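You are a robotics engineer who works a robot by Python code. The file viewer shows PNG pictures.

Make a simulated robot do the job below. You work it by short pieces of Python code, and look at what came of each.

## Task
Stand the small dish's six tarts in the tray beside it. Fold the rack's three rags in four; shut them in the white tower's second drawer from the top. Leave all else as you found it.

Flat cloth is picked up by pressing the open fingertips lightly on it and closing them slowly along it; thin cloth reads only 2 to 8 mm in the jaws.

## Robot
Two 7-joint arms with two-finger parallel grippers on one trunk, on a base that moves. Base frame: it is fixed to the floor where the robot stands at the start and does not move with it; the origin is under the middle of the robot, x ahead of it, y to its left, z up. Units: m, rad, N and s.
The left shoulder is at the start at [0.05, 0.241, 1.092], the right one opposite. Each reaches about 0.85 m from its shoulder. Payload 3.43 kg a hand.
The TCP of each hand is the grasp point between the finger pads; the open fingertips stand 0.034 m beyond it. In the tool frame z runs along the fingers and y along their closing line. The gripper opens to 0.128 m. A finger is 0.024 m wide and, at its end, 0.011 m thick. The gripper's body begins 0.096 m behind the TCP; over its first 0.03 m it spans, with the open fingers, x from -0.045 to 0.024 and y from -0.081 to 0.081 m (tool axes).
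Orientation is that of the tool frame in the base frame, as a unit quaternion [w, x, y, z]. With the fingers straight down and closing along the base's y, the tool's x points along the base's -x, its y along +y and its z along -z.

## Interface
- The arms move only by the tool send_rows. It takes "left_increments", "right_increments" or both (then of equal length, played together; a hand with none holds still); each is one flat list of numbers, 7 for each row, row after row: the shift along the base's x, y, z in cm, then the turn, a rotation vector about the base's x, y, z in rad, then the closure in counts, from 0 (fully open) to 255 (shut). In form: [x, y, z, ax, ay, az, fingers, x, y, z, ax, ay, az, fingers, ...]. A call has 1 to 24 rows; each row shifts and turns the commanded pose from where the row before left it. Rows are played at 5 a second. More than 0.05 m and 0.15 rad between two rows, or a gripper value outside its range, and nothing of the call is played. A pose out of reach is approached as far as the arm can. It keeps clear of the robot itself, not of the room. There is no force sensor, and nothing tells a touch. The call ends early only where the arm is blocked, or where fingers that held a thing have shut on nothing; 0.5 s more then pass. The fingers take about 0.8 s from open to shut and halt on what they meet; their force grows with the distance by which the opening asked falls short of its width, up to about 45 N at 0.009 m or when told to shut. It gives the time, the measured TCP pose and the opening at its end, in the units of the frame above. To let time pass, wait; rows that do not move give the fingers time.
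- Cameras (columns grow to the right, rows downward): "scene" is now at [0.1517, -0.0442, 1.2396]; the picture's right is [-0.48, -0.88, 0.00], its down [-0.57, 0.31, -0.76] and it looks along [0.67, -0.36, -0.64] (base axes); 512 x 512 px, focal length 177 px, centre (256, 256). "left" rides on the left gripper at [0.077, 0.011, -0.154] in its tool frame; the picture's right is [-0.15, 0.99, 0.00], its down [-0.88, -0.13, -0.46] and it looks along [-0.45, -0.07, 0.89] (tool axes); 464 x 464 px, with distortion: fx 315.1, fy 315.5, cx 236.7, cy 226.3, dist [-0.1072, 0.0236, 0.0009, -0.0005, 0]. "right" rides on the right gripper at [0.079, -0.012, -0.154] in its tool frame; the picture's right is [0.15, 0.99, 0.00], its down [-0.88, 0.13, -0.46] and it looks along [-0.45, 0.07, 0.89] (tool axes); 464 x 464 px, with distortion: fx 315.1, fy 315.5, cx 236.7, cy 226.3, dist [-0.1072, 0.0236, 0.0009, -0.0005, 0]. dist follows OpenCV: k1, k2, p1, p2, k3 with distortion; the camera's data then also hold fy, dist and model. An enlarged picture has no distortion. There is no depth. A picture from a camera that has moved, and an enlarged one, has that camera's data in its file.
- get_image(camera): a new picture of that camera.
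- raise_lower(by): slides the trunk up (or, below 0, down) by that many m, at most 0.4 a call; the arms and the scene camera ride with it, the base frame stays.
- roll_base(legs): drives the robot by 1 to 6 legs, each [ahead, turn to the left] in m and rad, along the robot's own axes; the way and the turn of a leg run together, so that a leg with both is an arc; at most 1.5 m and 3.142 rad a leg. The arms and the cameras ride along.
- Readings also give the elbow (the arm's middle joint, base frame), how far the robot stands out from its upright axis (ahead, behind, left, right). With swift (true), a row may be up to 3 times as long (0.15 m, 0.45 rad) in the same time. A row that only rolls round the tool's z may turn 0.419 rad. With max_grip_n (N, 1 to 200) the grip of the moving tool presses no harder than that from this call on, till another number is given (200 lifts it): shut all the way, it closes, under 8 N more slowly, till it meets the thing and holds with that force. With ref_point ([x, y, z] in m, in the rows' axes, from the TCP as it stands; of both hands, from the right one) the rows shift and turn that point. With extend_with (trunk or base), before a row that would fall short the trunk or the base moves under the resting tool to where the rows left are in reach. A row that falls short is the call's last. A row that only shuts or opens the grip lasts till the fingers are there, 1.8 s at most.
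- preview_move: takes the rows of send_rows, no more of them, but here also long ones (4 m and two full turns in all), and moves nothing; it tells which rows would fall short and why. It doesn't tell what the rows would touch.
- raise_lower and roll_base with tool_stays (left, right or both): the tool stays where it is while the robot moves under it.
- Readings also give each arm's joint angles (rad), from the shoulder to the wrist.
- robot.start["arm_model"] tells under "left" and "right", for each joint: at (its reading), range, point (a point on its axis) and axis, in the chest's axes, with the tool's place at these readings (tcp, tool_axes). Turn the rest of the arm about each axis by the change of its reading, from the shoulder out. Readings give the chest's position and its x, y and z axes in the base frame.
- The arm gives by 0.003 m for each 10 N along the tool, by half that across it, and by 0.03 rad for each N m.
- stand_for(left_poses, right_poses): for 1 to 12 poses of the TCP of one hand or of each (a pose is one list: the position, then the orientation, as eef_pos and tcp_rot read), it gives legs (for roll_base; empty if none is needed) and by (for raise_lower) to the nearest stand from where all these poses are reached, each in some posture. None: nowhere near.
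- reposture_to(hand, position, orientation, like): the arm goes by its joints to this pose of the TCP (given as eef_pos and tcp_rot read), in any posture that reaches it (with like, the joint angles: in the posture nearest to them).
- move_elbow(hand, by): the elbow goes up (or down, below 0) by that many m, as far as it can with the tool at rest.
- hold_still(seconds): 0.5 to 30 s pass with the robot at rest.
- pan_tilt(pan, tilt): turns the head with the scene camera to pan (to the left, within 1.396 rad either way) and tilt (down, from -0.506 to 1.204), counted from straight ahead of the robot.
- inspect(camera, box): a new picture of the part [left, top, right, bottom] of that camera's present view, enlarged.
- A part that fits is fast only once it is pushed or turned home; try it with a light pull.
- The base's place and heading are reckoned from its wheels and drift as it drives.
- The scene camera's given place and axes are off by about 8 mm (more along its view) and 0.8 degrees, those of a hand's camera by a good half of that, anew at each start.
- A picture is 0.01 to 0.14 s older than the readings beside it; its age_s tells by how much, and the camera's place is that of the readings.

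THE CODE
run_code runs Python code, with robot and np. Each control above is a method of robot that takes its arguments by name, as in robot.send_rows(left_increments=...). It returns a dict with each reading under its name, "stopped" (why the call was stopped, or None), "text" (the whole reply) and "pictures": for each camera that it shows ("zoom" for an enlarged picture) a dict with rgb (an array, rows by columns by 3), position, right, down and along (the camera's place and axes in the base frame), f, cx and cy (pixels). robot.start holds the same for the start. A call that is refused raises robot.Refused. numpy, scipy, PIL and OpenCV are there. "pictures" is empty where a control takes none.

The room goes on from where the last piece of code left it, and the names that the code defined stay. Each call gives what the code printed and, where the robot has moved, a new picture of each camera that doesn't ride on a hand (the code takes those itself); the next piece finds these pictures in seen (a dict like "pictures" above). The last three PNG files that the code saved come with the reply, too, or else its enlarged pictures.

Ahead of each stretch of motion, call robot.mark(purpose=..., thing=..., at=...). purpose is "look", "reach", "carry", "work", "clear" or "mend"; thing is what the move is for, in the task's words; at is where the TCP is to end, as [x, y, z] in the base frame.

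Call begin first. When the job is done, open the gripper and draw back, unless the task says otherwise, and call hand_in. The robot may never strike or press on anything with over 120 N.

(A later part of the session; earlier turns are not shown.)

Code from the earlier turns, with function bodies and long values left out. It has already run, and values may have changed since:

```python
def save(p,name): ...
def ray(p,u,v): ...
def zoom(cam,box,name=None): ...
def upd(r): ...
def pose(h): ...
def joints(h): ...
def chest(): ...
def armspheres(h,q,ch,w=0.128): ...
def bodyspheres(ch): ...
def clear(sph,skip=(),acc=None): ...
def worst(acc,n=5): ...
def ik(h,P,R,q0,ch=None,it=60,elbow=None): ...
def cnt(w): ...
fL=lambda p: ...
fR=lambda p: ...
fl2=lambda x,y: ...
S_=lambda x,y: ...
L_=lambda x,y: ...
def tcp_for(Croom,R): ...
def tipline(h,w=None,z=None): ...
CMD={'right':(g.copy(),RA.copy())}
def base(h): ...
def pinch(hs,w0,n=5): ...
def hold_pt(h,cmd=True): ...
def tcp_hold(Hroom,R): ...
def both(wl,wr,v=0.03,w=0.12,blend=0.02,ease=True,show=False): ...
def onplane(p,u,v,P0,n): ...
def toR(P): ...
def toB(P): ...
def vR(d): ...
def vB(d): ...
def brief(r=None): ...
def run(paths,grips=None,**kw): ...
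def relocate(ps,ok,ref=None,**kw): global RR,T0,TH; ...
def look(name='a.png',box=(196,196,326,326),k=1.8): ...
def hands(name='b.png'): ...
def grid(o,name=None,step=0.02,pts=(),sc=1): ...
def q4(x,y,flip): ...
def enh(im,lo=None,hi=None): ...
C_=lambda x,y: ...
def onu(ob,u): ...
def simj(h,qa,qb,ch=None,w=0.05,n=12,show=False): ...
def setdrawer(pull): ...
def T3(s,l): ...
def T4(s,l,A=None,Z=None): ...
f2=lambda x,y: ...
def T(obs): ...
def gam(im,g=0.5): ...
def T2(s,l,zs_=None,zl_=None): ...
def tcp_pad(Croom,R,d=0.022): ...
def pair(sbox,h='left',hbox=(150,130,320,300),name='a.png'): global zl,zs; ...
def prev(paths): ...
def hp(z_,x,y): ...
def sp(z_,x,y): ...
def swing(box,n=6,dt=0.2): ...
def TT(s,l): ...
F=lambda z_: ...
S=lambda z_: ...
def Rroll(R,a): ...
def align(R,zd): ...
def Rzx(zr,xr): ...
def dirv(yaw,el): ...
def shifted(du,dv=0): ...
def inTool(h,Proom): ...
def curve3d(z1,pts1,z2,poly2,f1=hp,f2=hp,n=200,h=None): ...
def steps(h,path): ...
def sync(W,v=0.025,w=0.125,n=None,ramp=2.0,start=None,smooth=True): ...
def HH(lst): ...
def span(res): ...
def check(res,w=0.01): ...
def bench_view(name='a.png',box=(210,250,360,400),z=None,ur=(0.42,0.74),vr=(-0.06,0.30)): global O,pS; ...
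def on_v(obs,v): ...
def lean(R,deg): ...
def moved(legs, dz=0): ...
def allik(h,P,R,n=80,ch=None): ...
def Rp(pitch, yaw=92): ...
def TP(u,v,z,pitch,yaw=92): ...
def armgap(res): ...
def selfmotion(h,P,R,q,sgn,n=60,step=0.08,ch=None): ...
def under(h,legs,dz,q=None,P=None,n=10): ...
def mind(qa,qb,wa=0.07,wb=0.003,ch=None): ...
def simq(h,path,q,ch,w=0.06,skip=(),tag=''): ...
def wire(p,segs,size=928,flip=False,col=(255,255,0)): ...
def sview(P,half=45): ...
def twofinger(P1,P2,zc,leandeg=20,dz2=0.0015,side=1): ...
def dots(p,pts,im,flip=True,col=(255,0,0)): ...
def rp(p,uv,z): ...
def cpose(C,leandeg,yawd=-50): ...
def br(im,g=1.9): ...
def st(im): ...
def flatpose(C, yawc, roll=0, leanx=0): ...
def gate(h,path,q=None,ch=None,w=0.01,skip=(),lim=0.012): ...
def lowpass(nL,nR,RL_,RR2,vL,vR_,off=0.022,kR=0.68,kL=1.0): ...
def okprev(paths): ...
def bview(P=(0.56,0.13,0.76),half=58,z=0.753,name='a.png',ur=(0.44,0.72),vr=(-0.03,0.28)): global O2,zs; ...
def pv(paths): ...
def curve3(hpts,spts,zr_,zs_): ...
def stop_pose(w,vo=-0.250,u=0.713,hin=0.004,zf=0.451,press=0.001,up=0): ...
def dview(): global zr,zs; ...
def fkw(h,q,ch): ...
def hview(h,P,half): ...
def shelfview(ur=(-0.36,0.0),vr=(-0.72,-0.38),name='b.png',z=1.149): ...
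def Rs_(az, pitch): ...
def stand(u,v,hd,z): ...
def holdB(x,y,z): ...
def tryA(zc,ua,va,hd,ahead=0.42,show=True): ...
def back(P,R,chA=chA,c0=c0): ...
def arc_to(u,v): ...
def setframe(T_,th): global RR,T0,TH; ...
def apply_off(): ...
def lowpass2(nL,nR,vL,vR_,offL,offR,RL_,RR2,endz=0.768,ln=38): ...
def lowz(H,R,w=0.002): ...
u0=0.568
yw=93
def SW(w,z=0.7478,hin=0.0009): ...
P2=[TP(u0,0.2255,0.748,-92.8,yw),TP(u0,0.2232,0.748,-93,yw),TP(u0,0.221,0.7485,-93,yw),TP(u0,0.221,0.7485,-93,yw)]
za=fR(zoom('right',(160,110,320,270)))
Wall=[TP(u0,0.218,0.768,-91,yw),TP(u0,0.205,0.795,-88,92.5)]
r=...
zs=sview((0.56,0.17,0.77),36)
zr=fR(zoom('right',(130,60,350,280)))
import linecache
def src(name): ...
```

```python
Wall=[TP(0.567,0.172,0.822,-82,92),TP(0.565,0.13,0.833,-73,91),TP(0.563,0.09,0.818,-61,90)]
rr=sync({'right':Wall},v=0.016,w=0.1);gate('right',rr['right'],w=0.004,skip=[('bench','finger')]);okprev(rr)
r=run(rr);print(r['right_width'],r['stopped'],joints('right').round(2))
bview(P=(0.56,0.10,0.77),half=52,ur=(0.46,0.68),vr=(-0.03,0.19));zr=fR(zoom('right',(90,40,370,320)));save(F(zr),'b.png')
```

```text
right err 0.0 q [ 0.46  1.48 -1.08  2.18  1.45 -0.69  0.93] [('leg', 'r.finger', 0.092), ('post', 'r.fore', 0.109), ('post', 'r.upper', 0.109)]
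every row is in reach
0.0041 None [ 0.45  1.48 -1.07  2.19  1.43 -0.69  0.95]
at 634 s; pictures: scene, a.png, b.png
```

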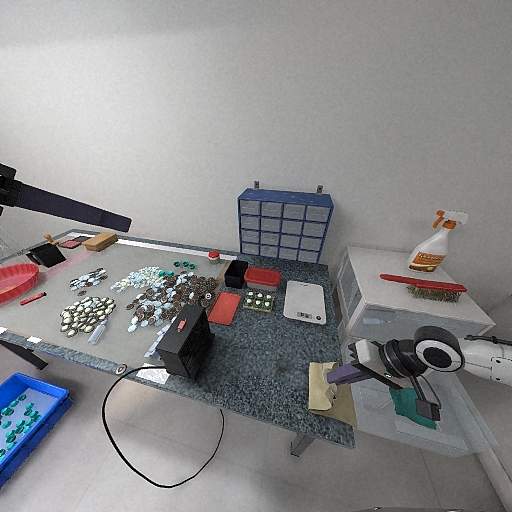

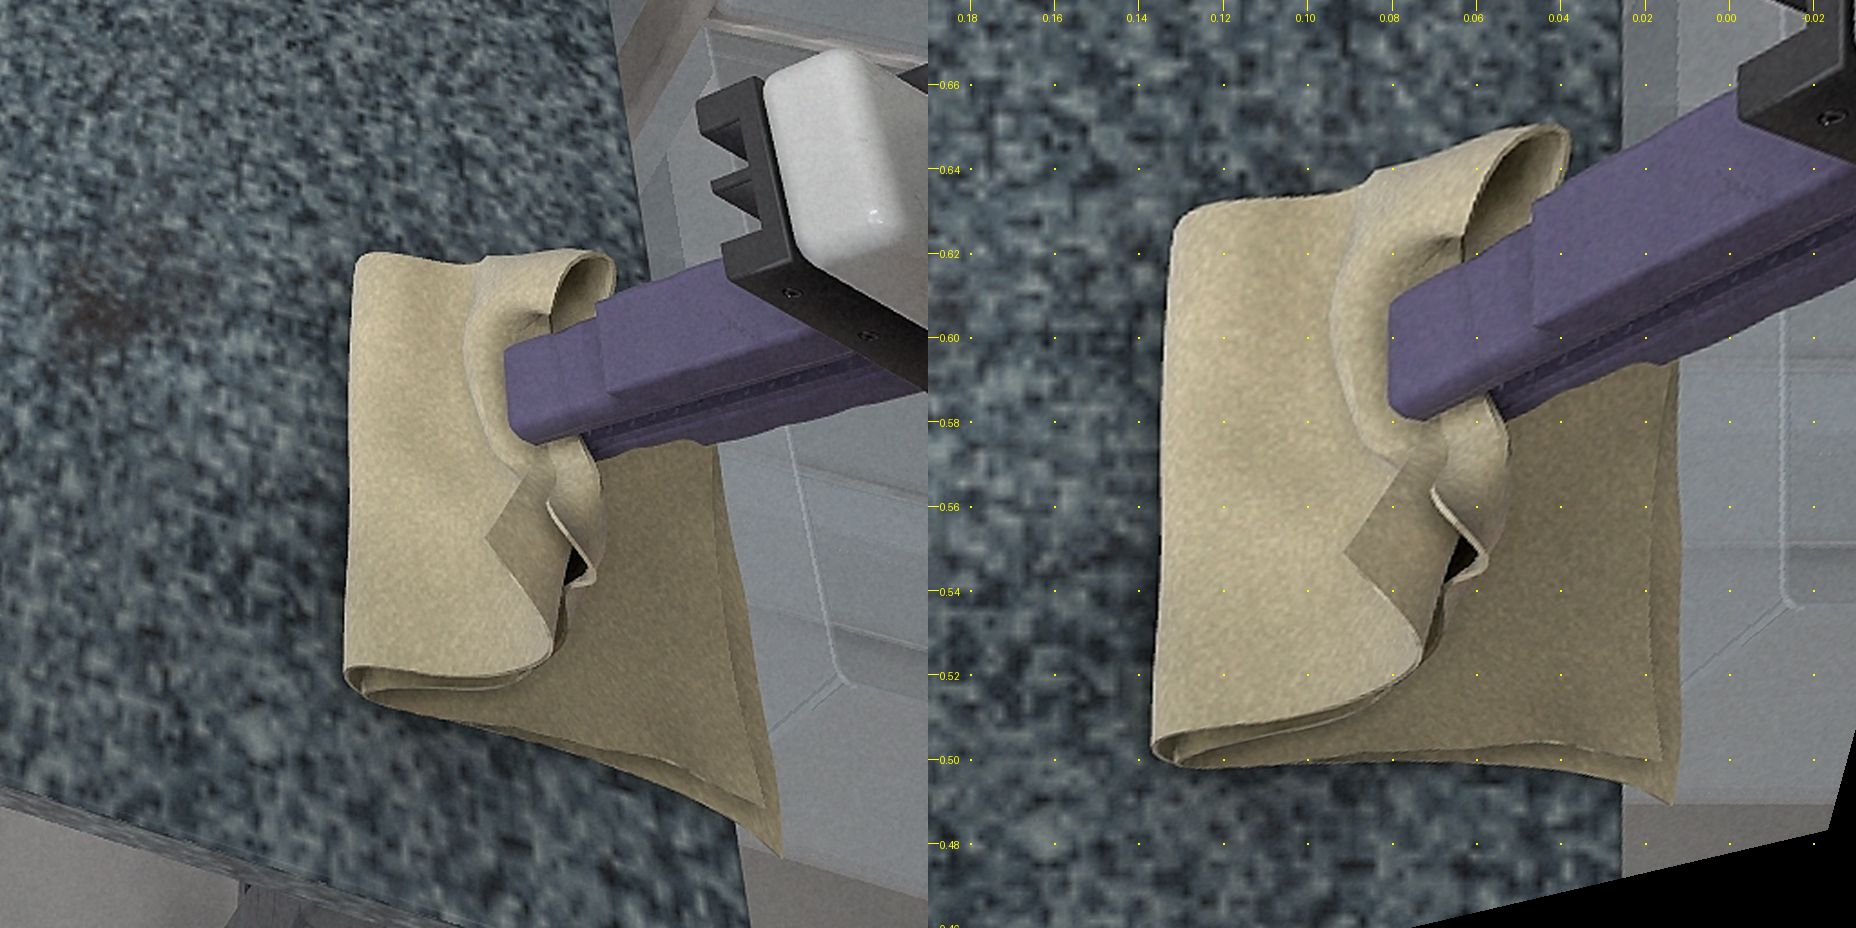

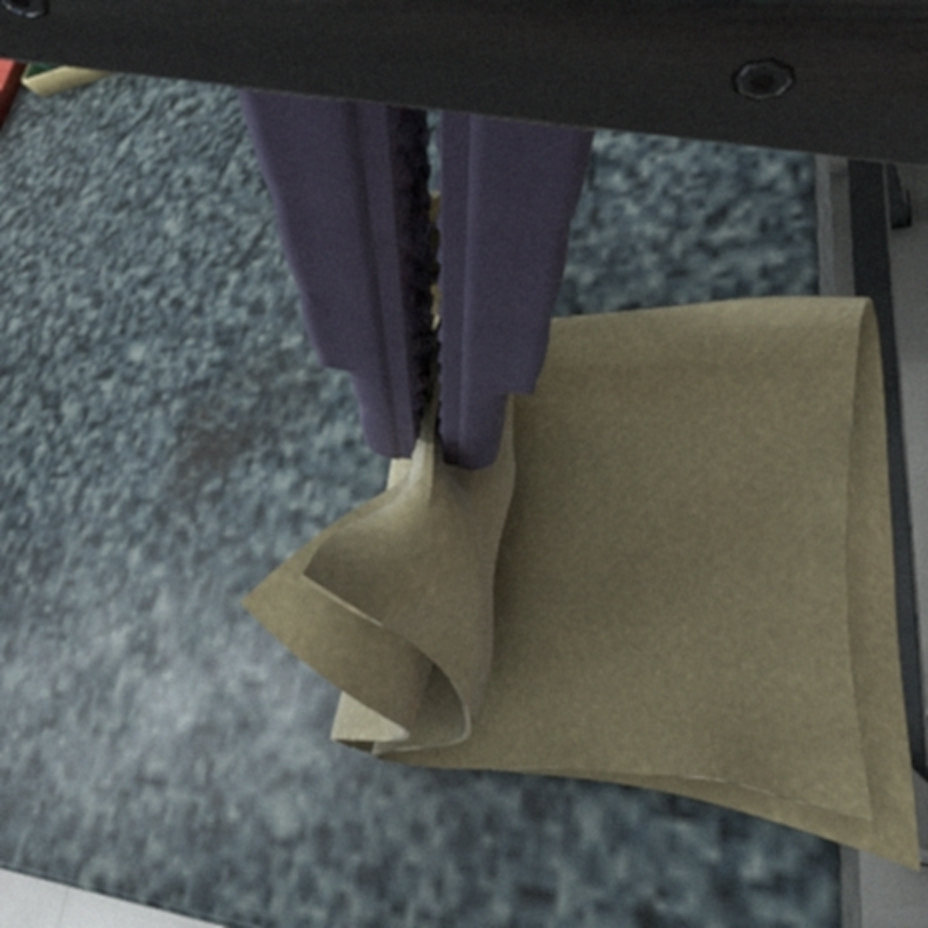

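```python
c0=chest();q=joints('right')
for k in np.linspace(0,1,8): q,e,_=ik('right',*base('right'),q,(c0[0]+[0,0,-0.22*k],c0[1]))
c2=(c0[0]+[0,0,-0.22],c0[1]);print(q.round(2),e)
W2=[TP(0.562,0.060,0.795,-46,90),TP(0.561,0.043,0.771,-30,90)]
rr=sync({'right':W2},v=0.014,w=0.1);simq('right',rr['right'],q,c2,0.004,skip=[('bench','finger')])
acc={};clear(armspheres('left',joints('left'),c2),acc=acc);clear(bodyspheres(c2),acc=acc);print(worst(acc))
robot.mark(purpose='work',thing='beige rag: second fold',at=[float(x) for x in W2[-1][0]])
P0=base('right')
r=upd(robot.raise_lower(by=-0.22,tool_stays='right'));CMD.clear();print(r['stopped'],r['right_width'],vR(pose('right')[0]-P0[0])*1000)
rr=sync({'right':W2},v=0.014,w=0.1);gate('right',rr['right'],w=0.004,skip=[('bench','finger')]);okprev(rr)
r=run(rr);print(r['right_width'],r['stopped'],joints('right').round(2))
bview(P=(0.56,0.07,0.76),half=66,ur=(0.46,0.68),vr=(-0.04,0.18));zr=fR(zoom('right',(90,40,370,320)));save(br(F(zr),1.3),'b.png')
```

```text
[ 0.81  1.71 -0.66  2.35  2.01 -1.18  1.01] 1.3866957400363053e-11
 right err 0.0 q [ 1.04  1.95 -1.56  2.1   2.78 -0.9  -0.27] elb [ 0.33 -0.3   1.05] [('leg', 'r.finger', 0.042), ('post', 'r.fore', 0.062), ('post', 'r.upper', 0.062), ('shelf', 'r.fore', 0.07)]
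[('leg', 'knee', 0.09), ('heater', 'l.finger', 0.105), ('bench', 'hip', 0.133), ('leg', 'wheel', 0.176), ('leg', 'hip', 0.182)]
None 0.0041 [-0.0929  0.5007  0.7629]
right err 0.0 q [ 1.06  1.95 -1.57  2.09  2.77 -0.9  -0.26] [('leg', 'r.finger', 0.042), ('post', 'r.fore', 0.061), ('post', 'r.upper', 0.061)]
every row is in reach
right off by mm [ 0.7 -0.2 -1. ]
0.0039 None [ 1.07  1.95 -1.58  2.09  2.77 -0.9  -0.26]
at 640 s; pictures: scene, a.png, b.png
```

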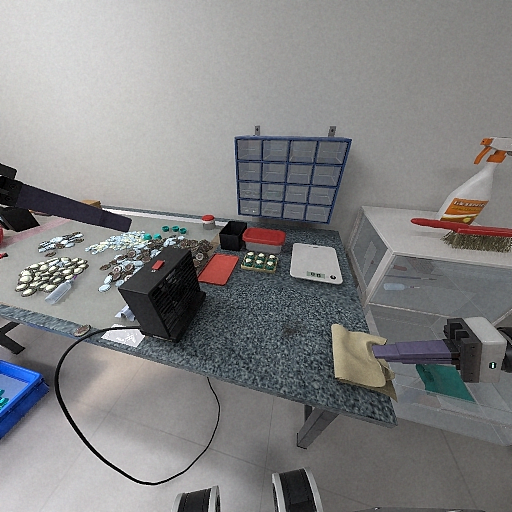

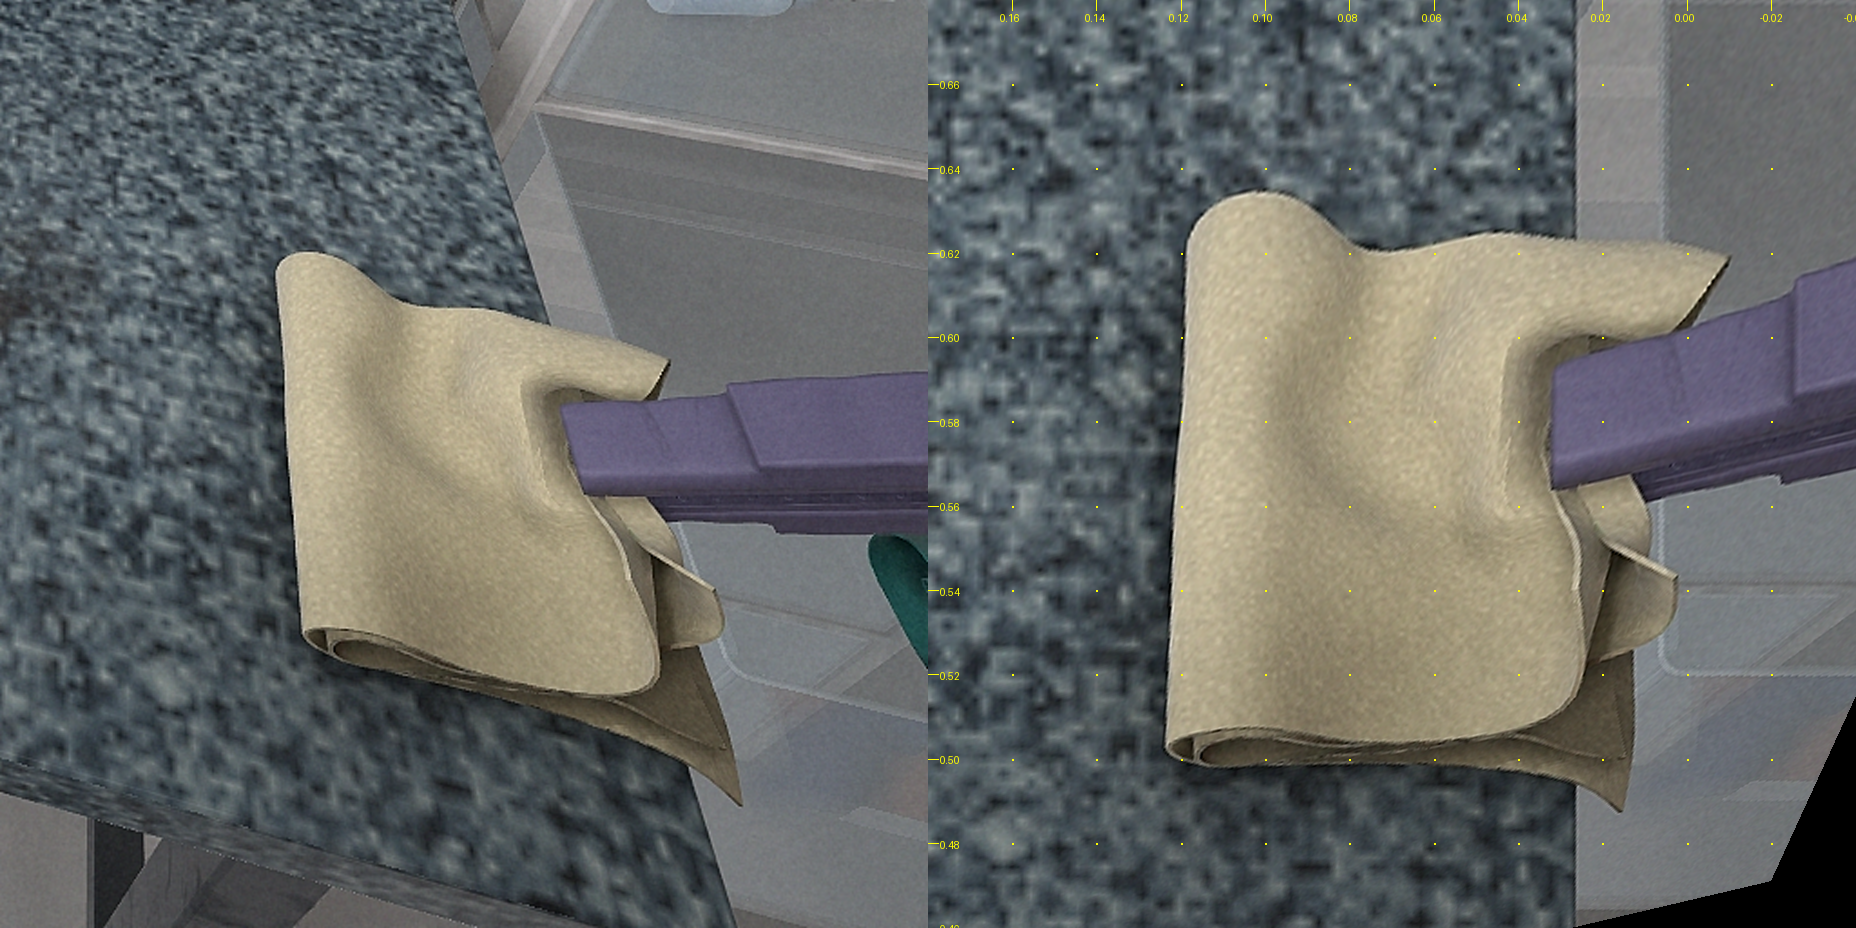

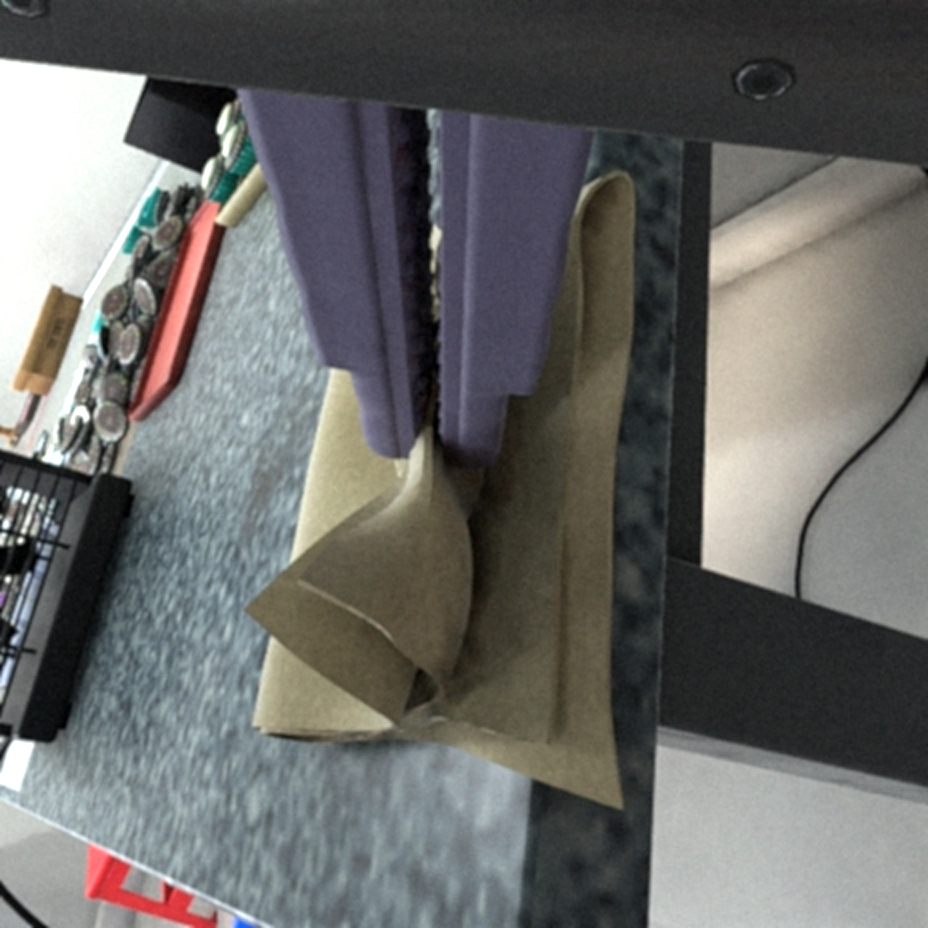

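```python
P=[TP(0.561,0.0445,0.766,-30,90),TP(0.561,0.045,0.762,-30,90),TP(0.561,0.045,0.7608,-30,90)]
r=run({'right':P});print(r['right_width'],(vR(pose('right')[0]-CMD['right'][0])*1000).round(2), toR(pose('right')[0]+0.034*pose('right')[1][:,2]))
P=[TP(0.561,v,0.7608,-30,90) for v in(0.043,0.039,0.036)]
r=run({'right':P});print(r['right_width'],(vR(pose('right')[0]-CMD['right'][0])*1000).round(2))
bview(P=(0.56,0.07,0.76),half=66,ur=(0.46,0.68),vr=(-0.04,0.18));zr=fR(zoom('right',(90,40,370,320)));save(br(F(zr),1.3),'b.png')
```

```text
right off by mm [0.4 0.5 1.7]
0.0039 [0.45 0.51 1.7 ] [0.5615 0.0457 0.7628]
right off by mm [0.5 1.2 1.4]
0.0037 [0.45 1.18 1.4 ]
at 642 s; pictures: scene, a.png, b.png
```

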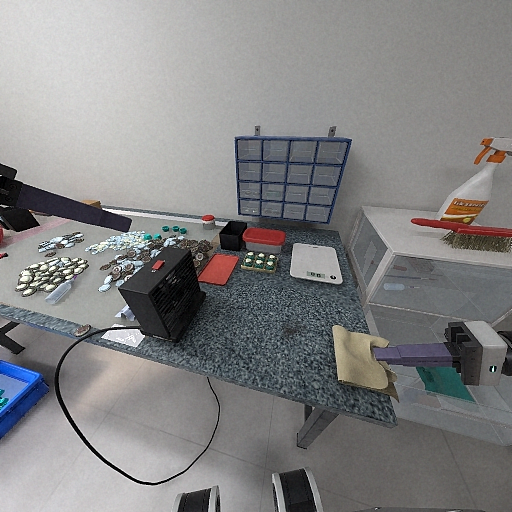

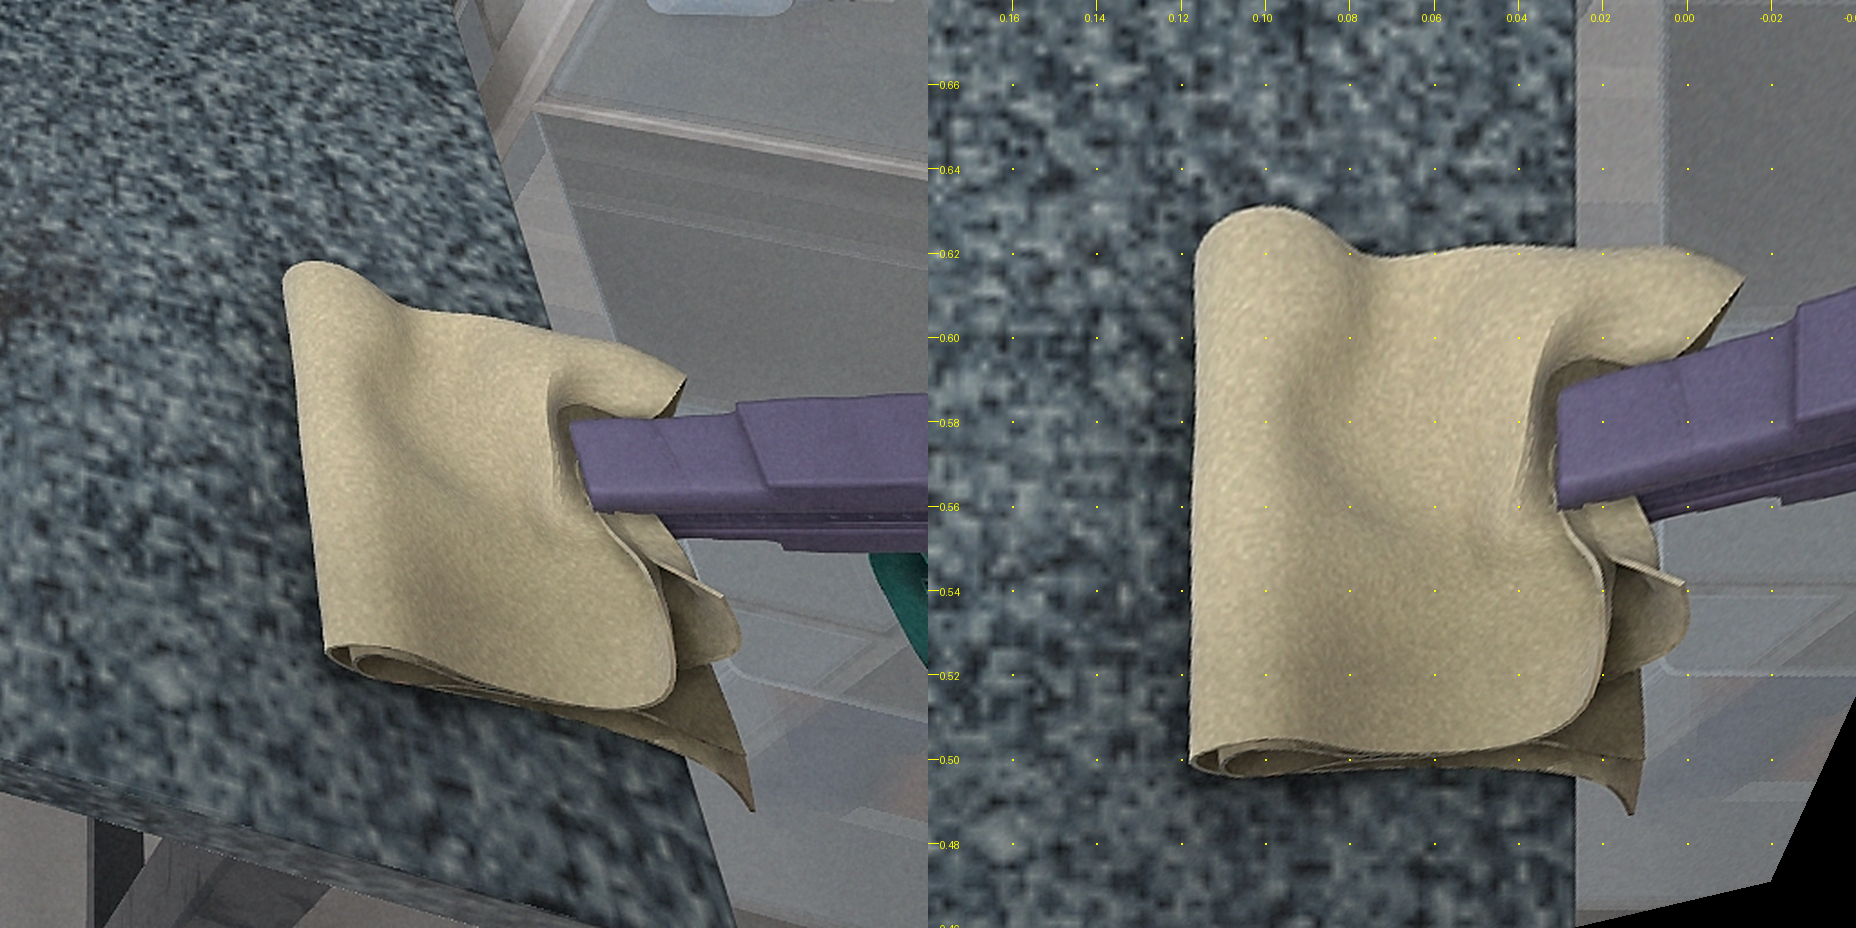

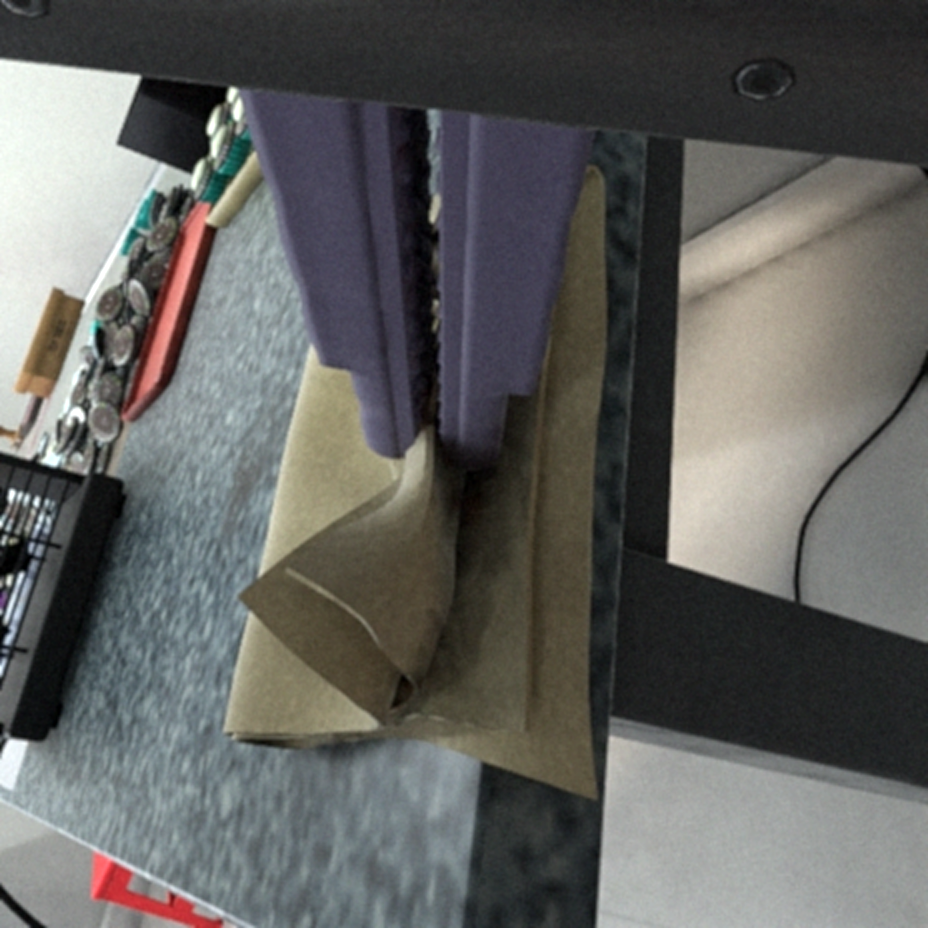

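```python
robot.mark(purpose='clear',thing='beige rag',at=[float(x) for x in TP(0.562,-0.035,0.772,-27,90)[0]])
P=[TP(0.561,0.037,0.768,-30,90),TP(0.561,0.037,0.772,-30,90),TP(0.561,0.037,0.775,-30,90),TP(0.561,0.034,0.777,-29,90),TP(0.561,0.024,0.777,-28,90),TP(0.561,0.008,0.776,-27,90),TP(0.562,-0.010,0.774,-27,90),TP(0.562,-0.026,0.773,-27,90),TP(0.562,-0.035,0.772,-27,90)]
G=[255]+[cnt(0.022)]*4+[cnt(0.028),cnt(0.04),cnt(0.055),cnt(0.068)]
gate('right',P,w=0.022,skip=[('bench','finger')]);okprev({'right':P})
r=run({'right':P},{'right':G});print(r['right_width'],r['stopped'],joints('right').round(2))
bview(P=(0.56,0.06,0.76),half=66,ur=(0.46,0.68),vr=(-0.04,0.18));zr=fR(zoom('right',(90,40,370,320)));save(br(np.hstack([S(zs),F(zr)]),1.3),'b.png')
```

```text
right err 0.0 q [ 1.15  2.   -1.7   1.86  2.84 -1.18 -0.43] [('leg', 'r.finger', 0.038), ('post', 'r.fore', 0.06), ('post', 'r.upper', 0.06)]
every row is in reach
0.0675 None [ 1.3   2.01 -1.79  1.86  2.77 -1.2  -0.36]
at 644 s; pictures: scene, a.png, b.png
```

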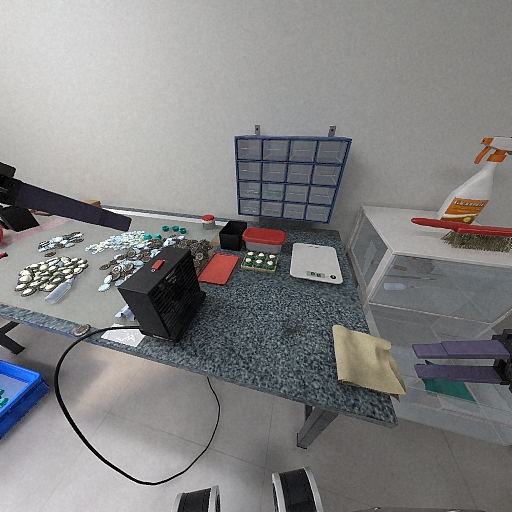

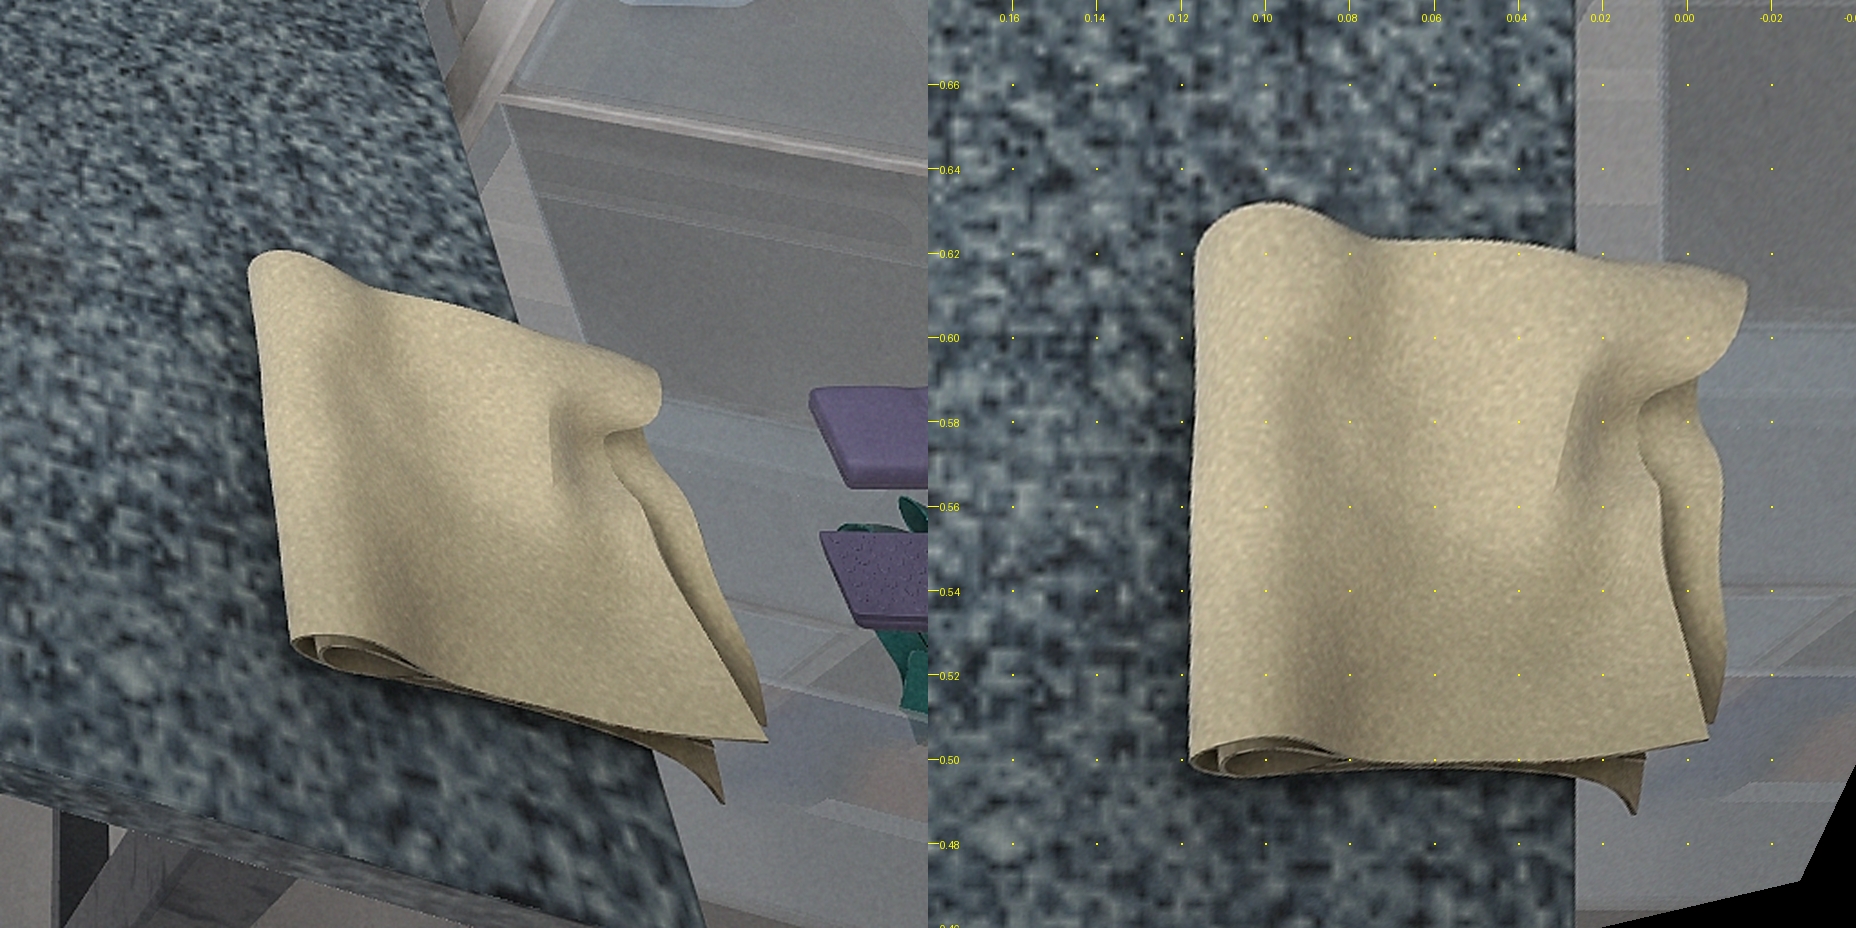

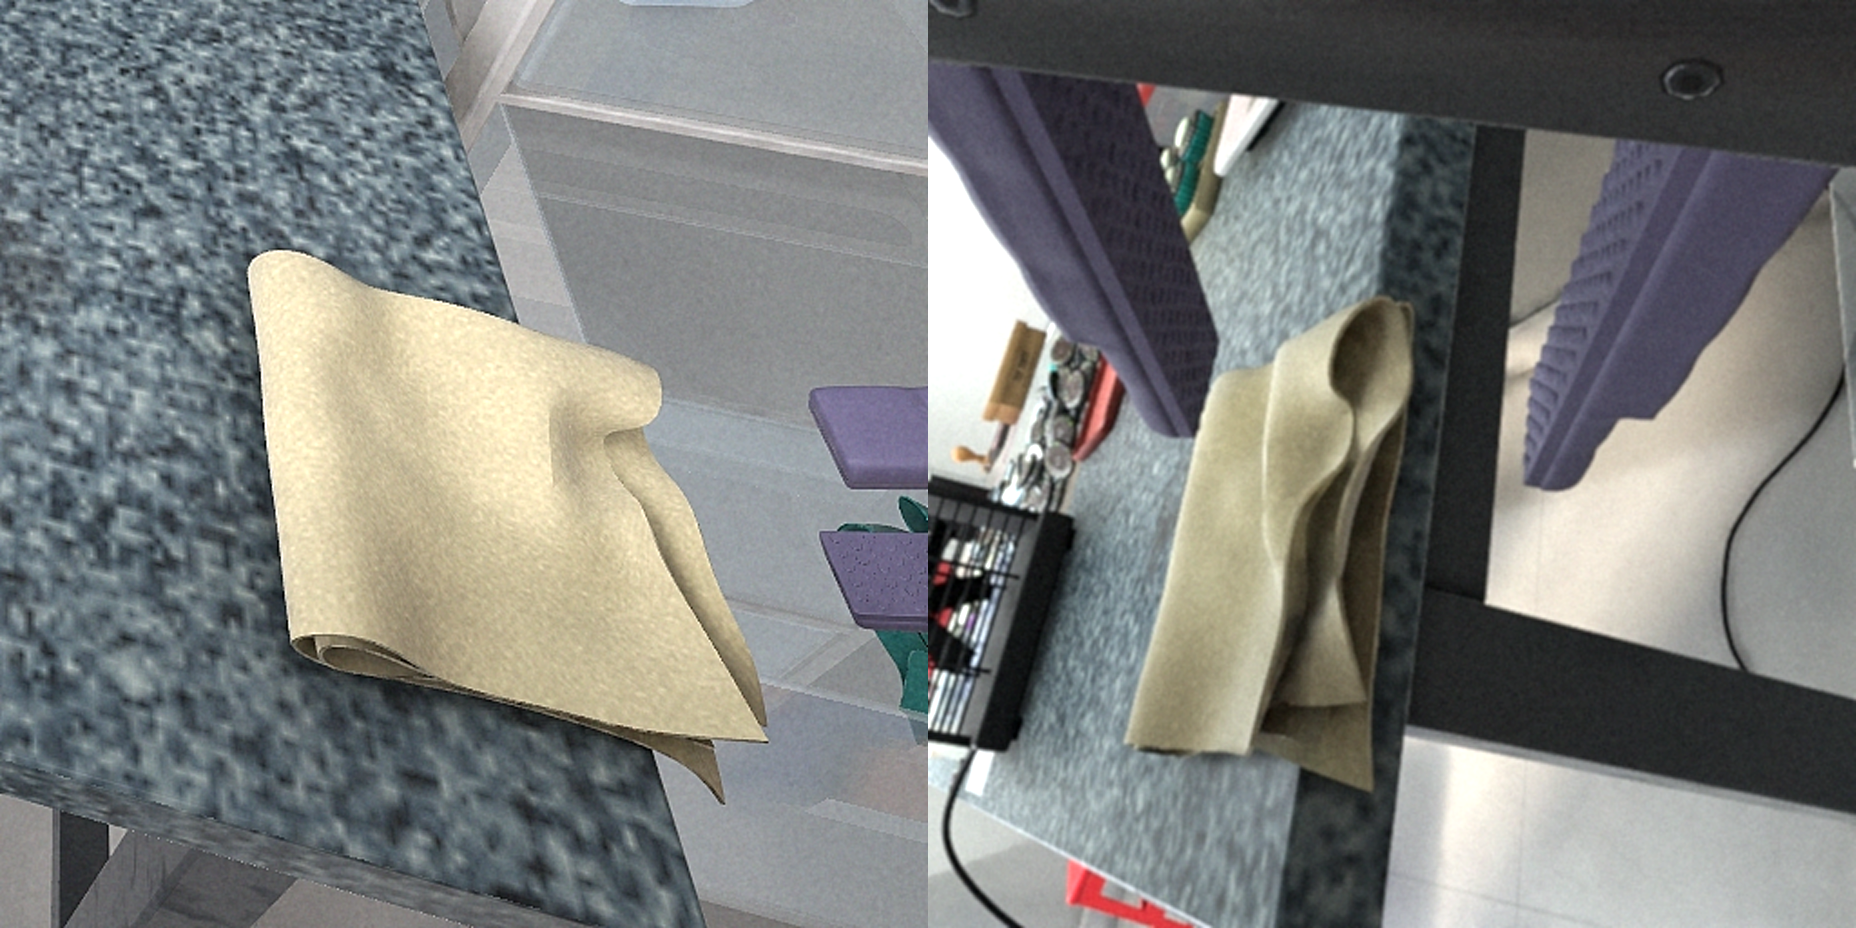

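```python
for a,b in [((768,742),(1252,753)),((766,726),(1365,704)),((714,741),(1268,722)),((724,803),(1371,792)),((291,637),(1127,742)),((660,385),(1335,345)),((606,437),(1353,432))]:
    print(T([sp(zs,*a),hp(zr,b[0]-928,b[1])]))
# lower lip edge in the hand picture, intersected with u planes
def onu(p,x,y,u):
    o,d=ray(p,x,y);o=toR(o);d=vR(d);return (o+d*(u-o[0])/d[0]).round(4)
for b in [(1385,600),(1390,550),(1396,500),(1402,450)]:
    o,d=ray(*hp(zr,b[0]-928,b[1]));o=toR(o);d=vR(d);print(b,[(o+d*(v-o[1])/d[1]).round(3) for v in(0.012,0.006)])
```

```text
(array([0.496, 0.005, 0.768]), array([0.0016, 0.0016]))
(array([ 0.509, -0.008,  0.749]), array([0.0013, 0.0013]))
(array([0.5  , 0.014, 0.761]), array([0.002, 0.002]))
(array([0.492, 0.004, 0.738]), array([0.001, 0.001]))
(array([0.496, 0.122, 0.766]), array([0.0003, 0.0003]))
(array([ 0.594, -0.002,  0.769]), array([0.0025, 0.0025]))
(array([0.579, 0.013, 0.755]), array([0.0037, 0.0037]))
(1385, 600) [array([0.535, 0.012, 0.737]), array([0.534, 0.006, 0.74 ])]
(1390, 550) [array([0.548, 0.012, 0.737]), array([0.546, 0.006, 0.74 ])]
(1396, 500) [array([0.561, 0.012, 0.737]), array([0.559, 0.006, 0.74 ])]
(1402, 450) [array([0.575, 0.012, 0.738]), array([0.573, 0.006, 0.741])]
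at 644 s; pictures: none, as the robot has not moved
```

```python
Wg=[TP(0.559,-0.012,0.764,-26,90),TP(0.556,0.0245,0.7555,-26,90)]
rr=sync({'right':Wg},v=0.014)
gate('right',rr['right'],w=0.095,skip=[('leg','finger'),('bench','finger')]);okprev(rr)
robot.mark(purpose='reach',thing='folded beige rag',at=[float(x) for x in Wg[-1][0]])
n=len(rr['right'])
r=run(rr,{'right':[cnt(0.09)]*(n-1)+[cnt(0.082)]})
r=run({'right':[base('right')]*3},{'right':[cnt(0.065),cnt(0.048),cnt(0.036)]});print(r['right_width'],joints('right').round(2))
zs=sview((0.56,0.04,0.76),50);zr=fR(zoom('right',(110,60,350,300)));save(br(np.hstack([S(zs),F(zr)]),1.3),'b.png')
```

```text
right err 0.0 q [ 1.3   1.96 -1.85  2.01  2.77 -0.99 -0.35] [('post', 'r.fore', 0.057), ('post', 'r.upper', 0.057), ('dfront', 'r.finger', 0.059)]
every row is in reach
0.0376 [ 1.37  1.96 -1.9   2.    2.74 -1.   -0.32]
at 649 s; pictures: scene, b.png
```

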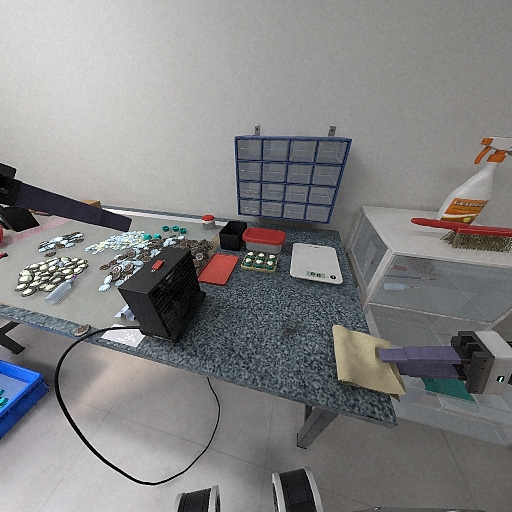

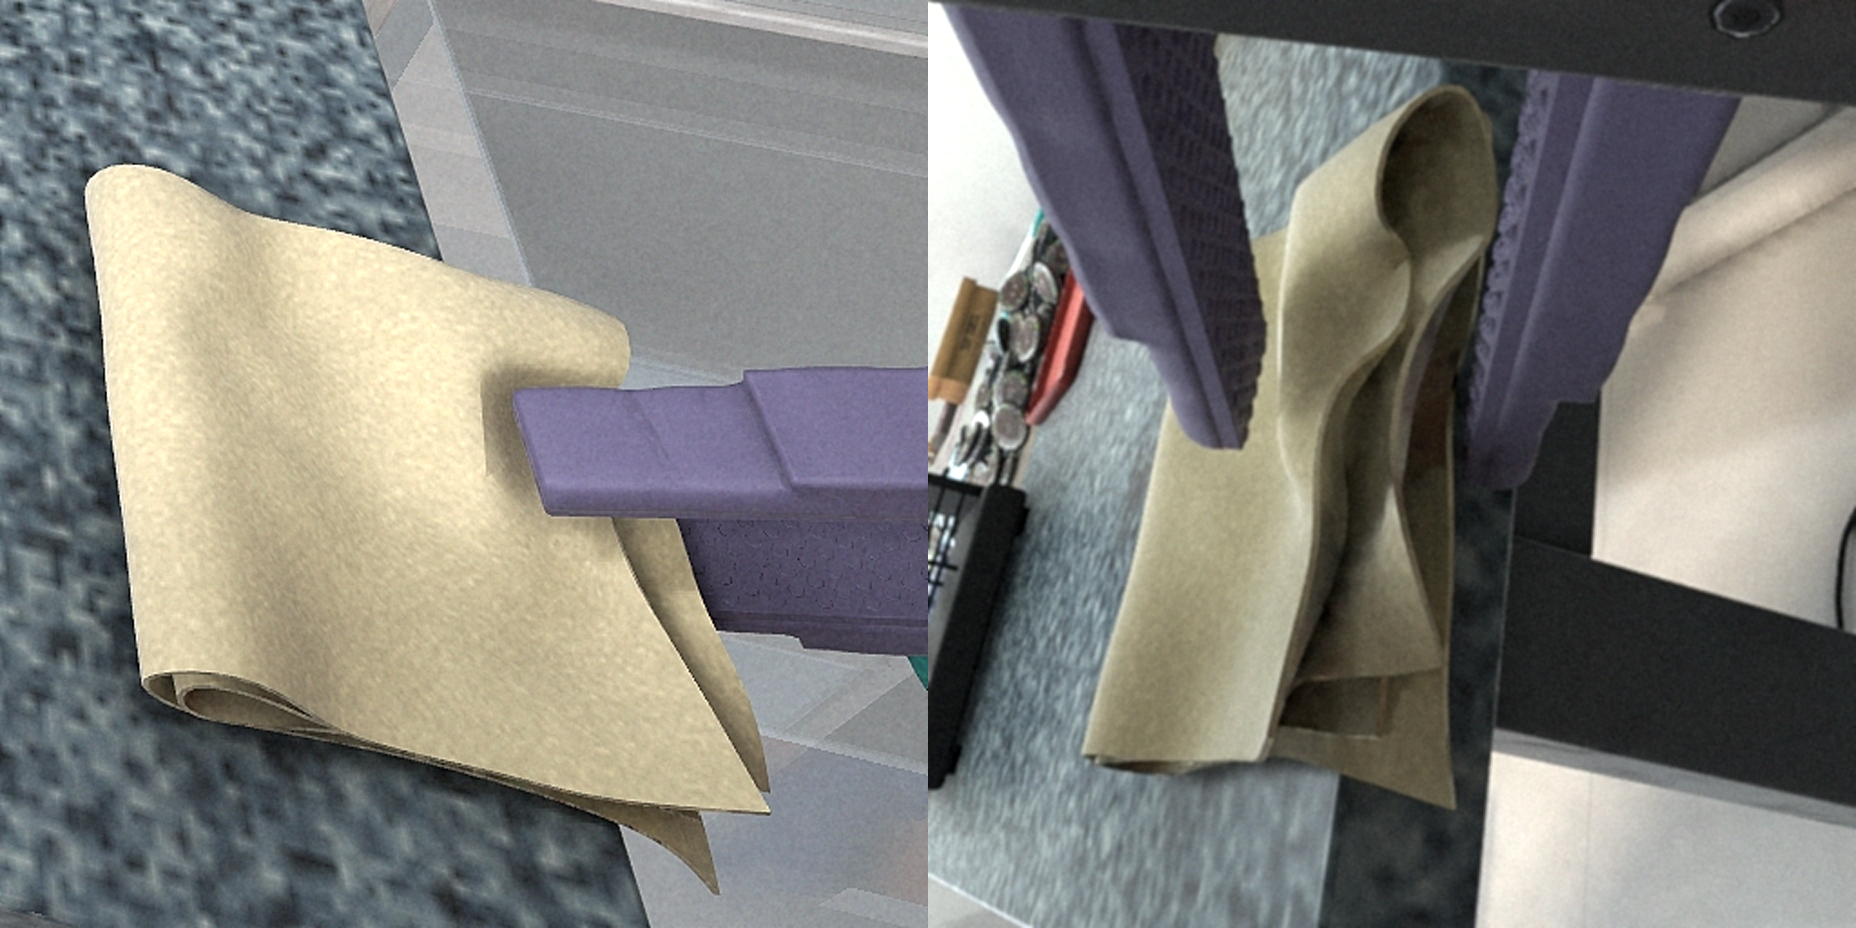

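```python
r=run({'right':[base('right')]*3},{'right':[cnt(0.023),cnt(0.013),255]},max_grip_n=18)
if r['right_width']>0.007: r=run({'right':[base('right')]},{'right':255})
print(r['right_width'])
za=fR(zoom('right',(130,80,330,280)))
Wl=[TP(0.559,0.0245,0.782,-37,90),TP(0.565,0.0245,0.828,-56,90)]
rr=sync({'right':Wl},v=0.018,w=0.11);gate('right',rr['right'],w=0.005,skip=[('leg','finger'),('bench','finger')]);okprev(rr)
robot.mark(purpose='carry',thing='folded beige rag',at=[float(x) for x in TP(0.705,-0.165,0.468,-58,90)[0]])
assert 0.003<r['right_width']<0.009
r=run(rr);print(r['right_width'],joints('right').round(2))
zs=sview((0.56,0.04,0.79),55);zr=fR(zoom('right',(110,90,350,330)));save(br(np.hstack([S(zs),F(zr)]),1.3),'b.png');save(br(F(za),1.4),'a.png')
```

```text
0.0043
right err 0.0 q [ 1.2   1.94 -1.11  2.25  2.22 -1.2   0.61] [('post', 'r.fore', 0.057), ('post', 'r.upper', 0.057), ('shelf', 'r.fore', 0.073)]
every row is in reach
0.0043 [ 1.2   1.94 -1.11  2.26  2.22 -1.2   0.61]
at 654 s; pictures: scene, b.png, a.png
```

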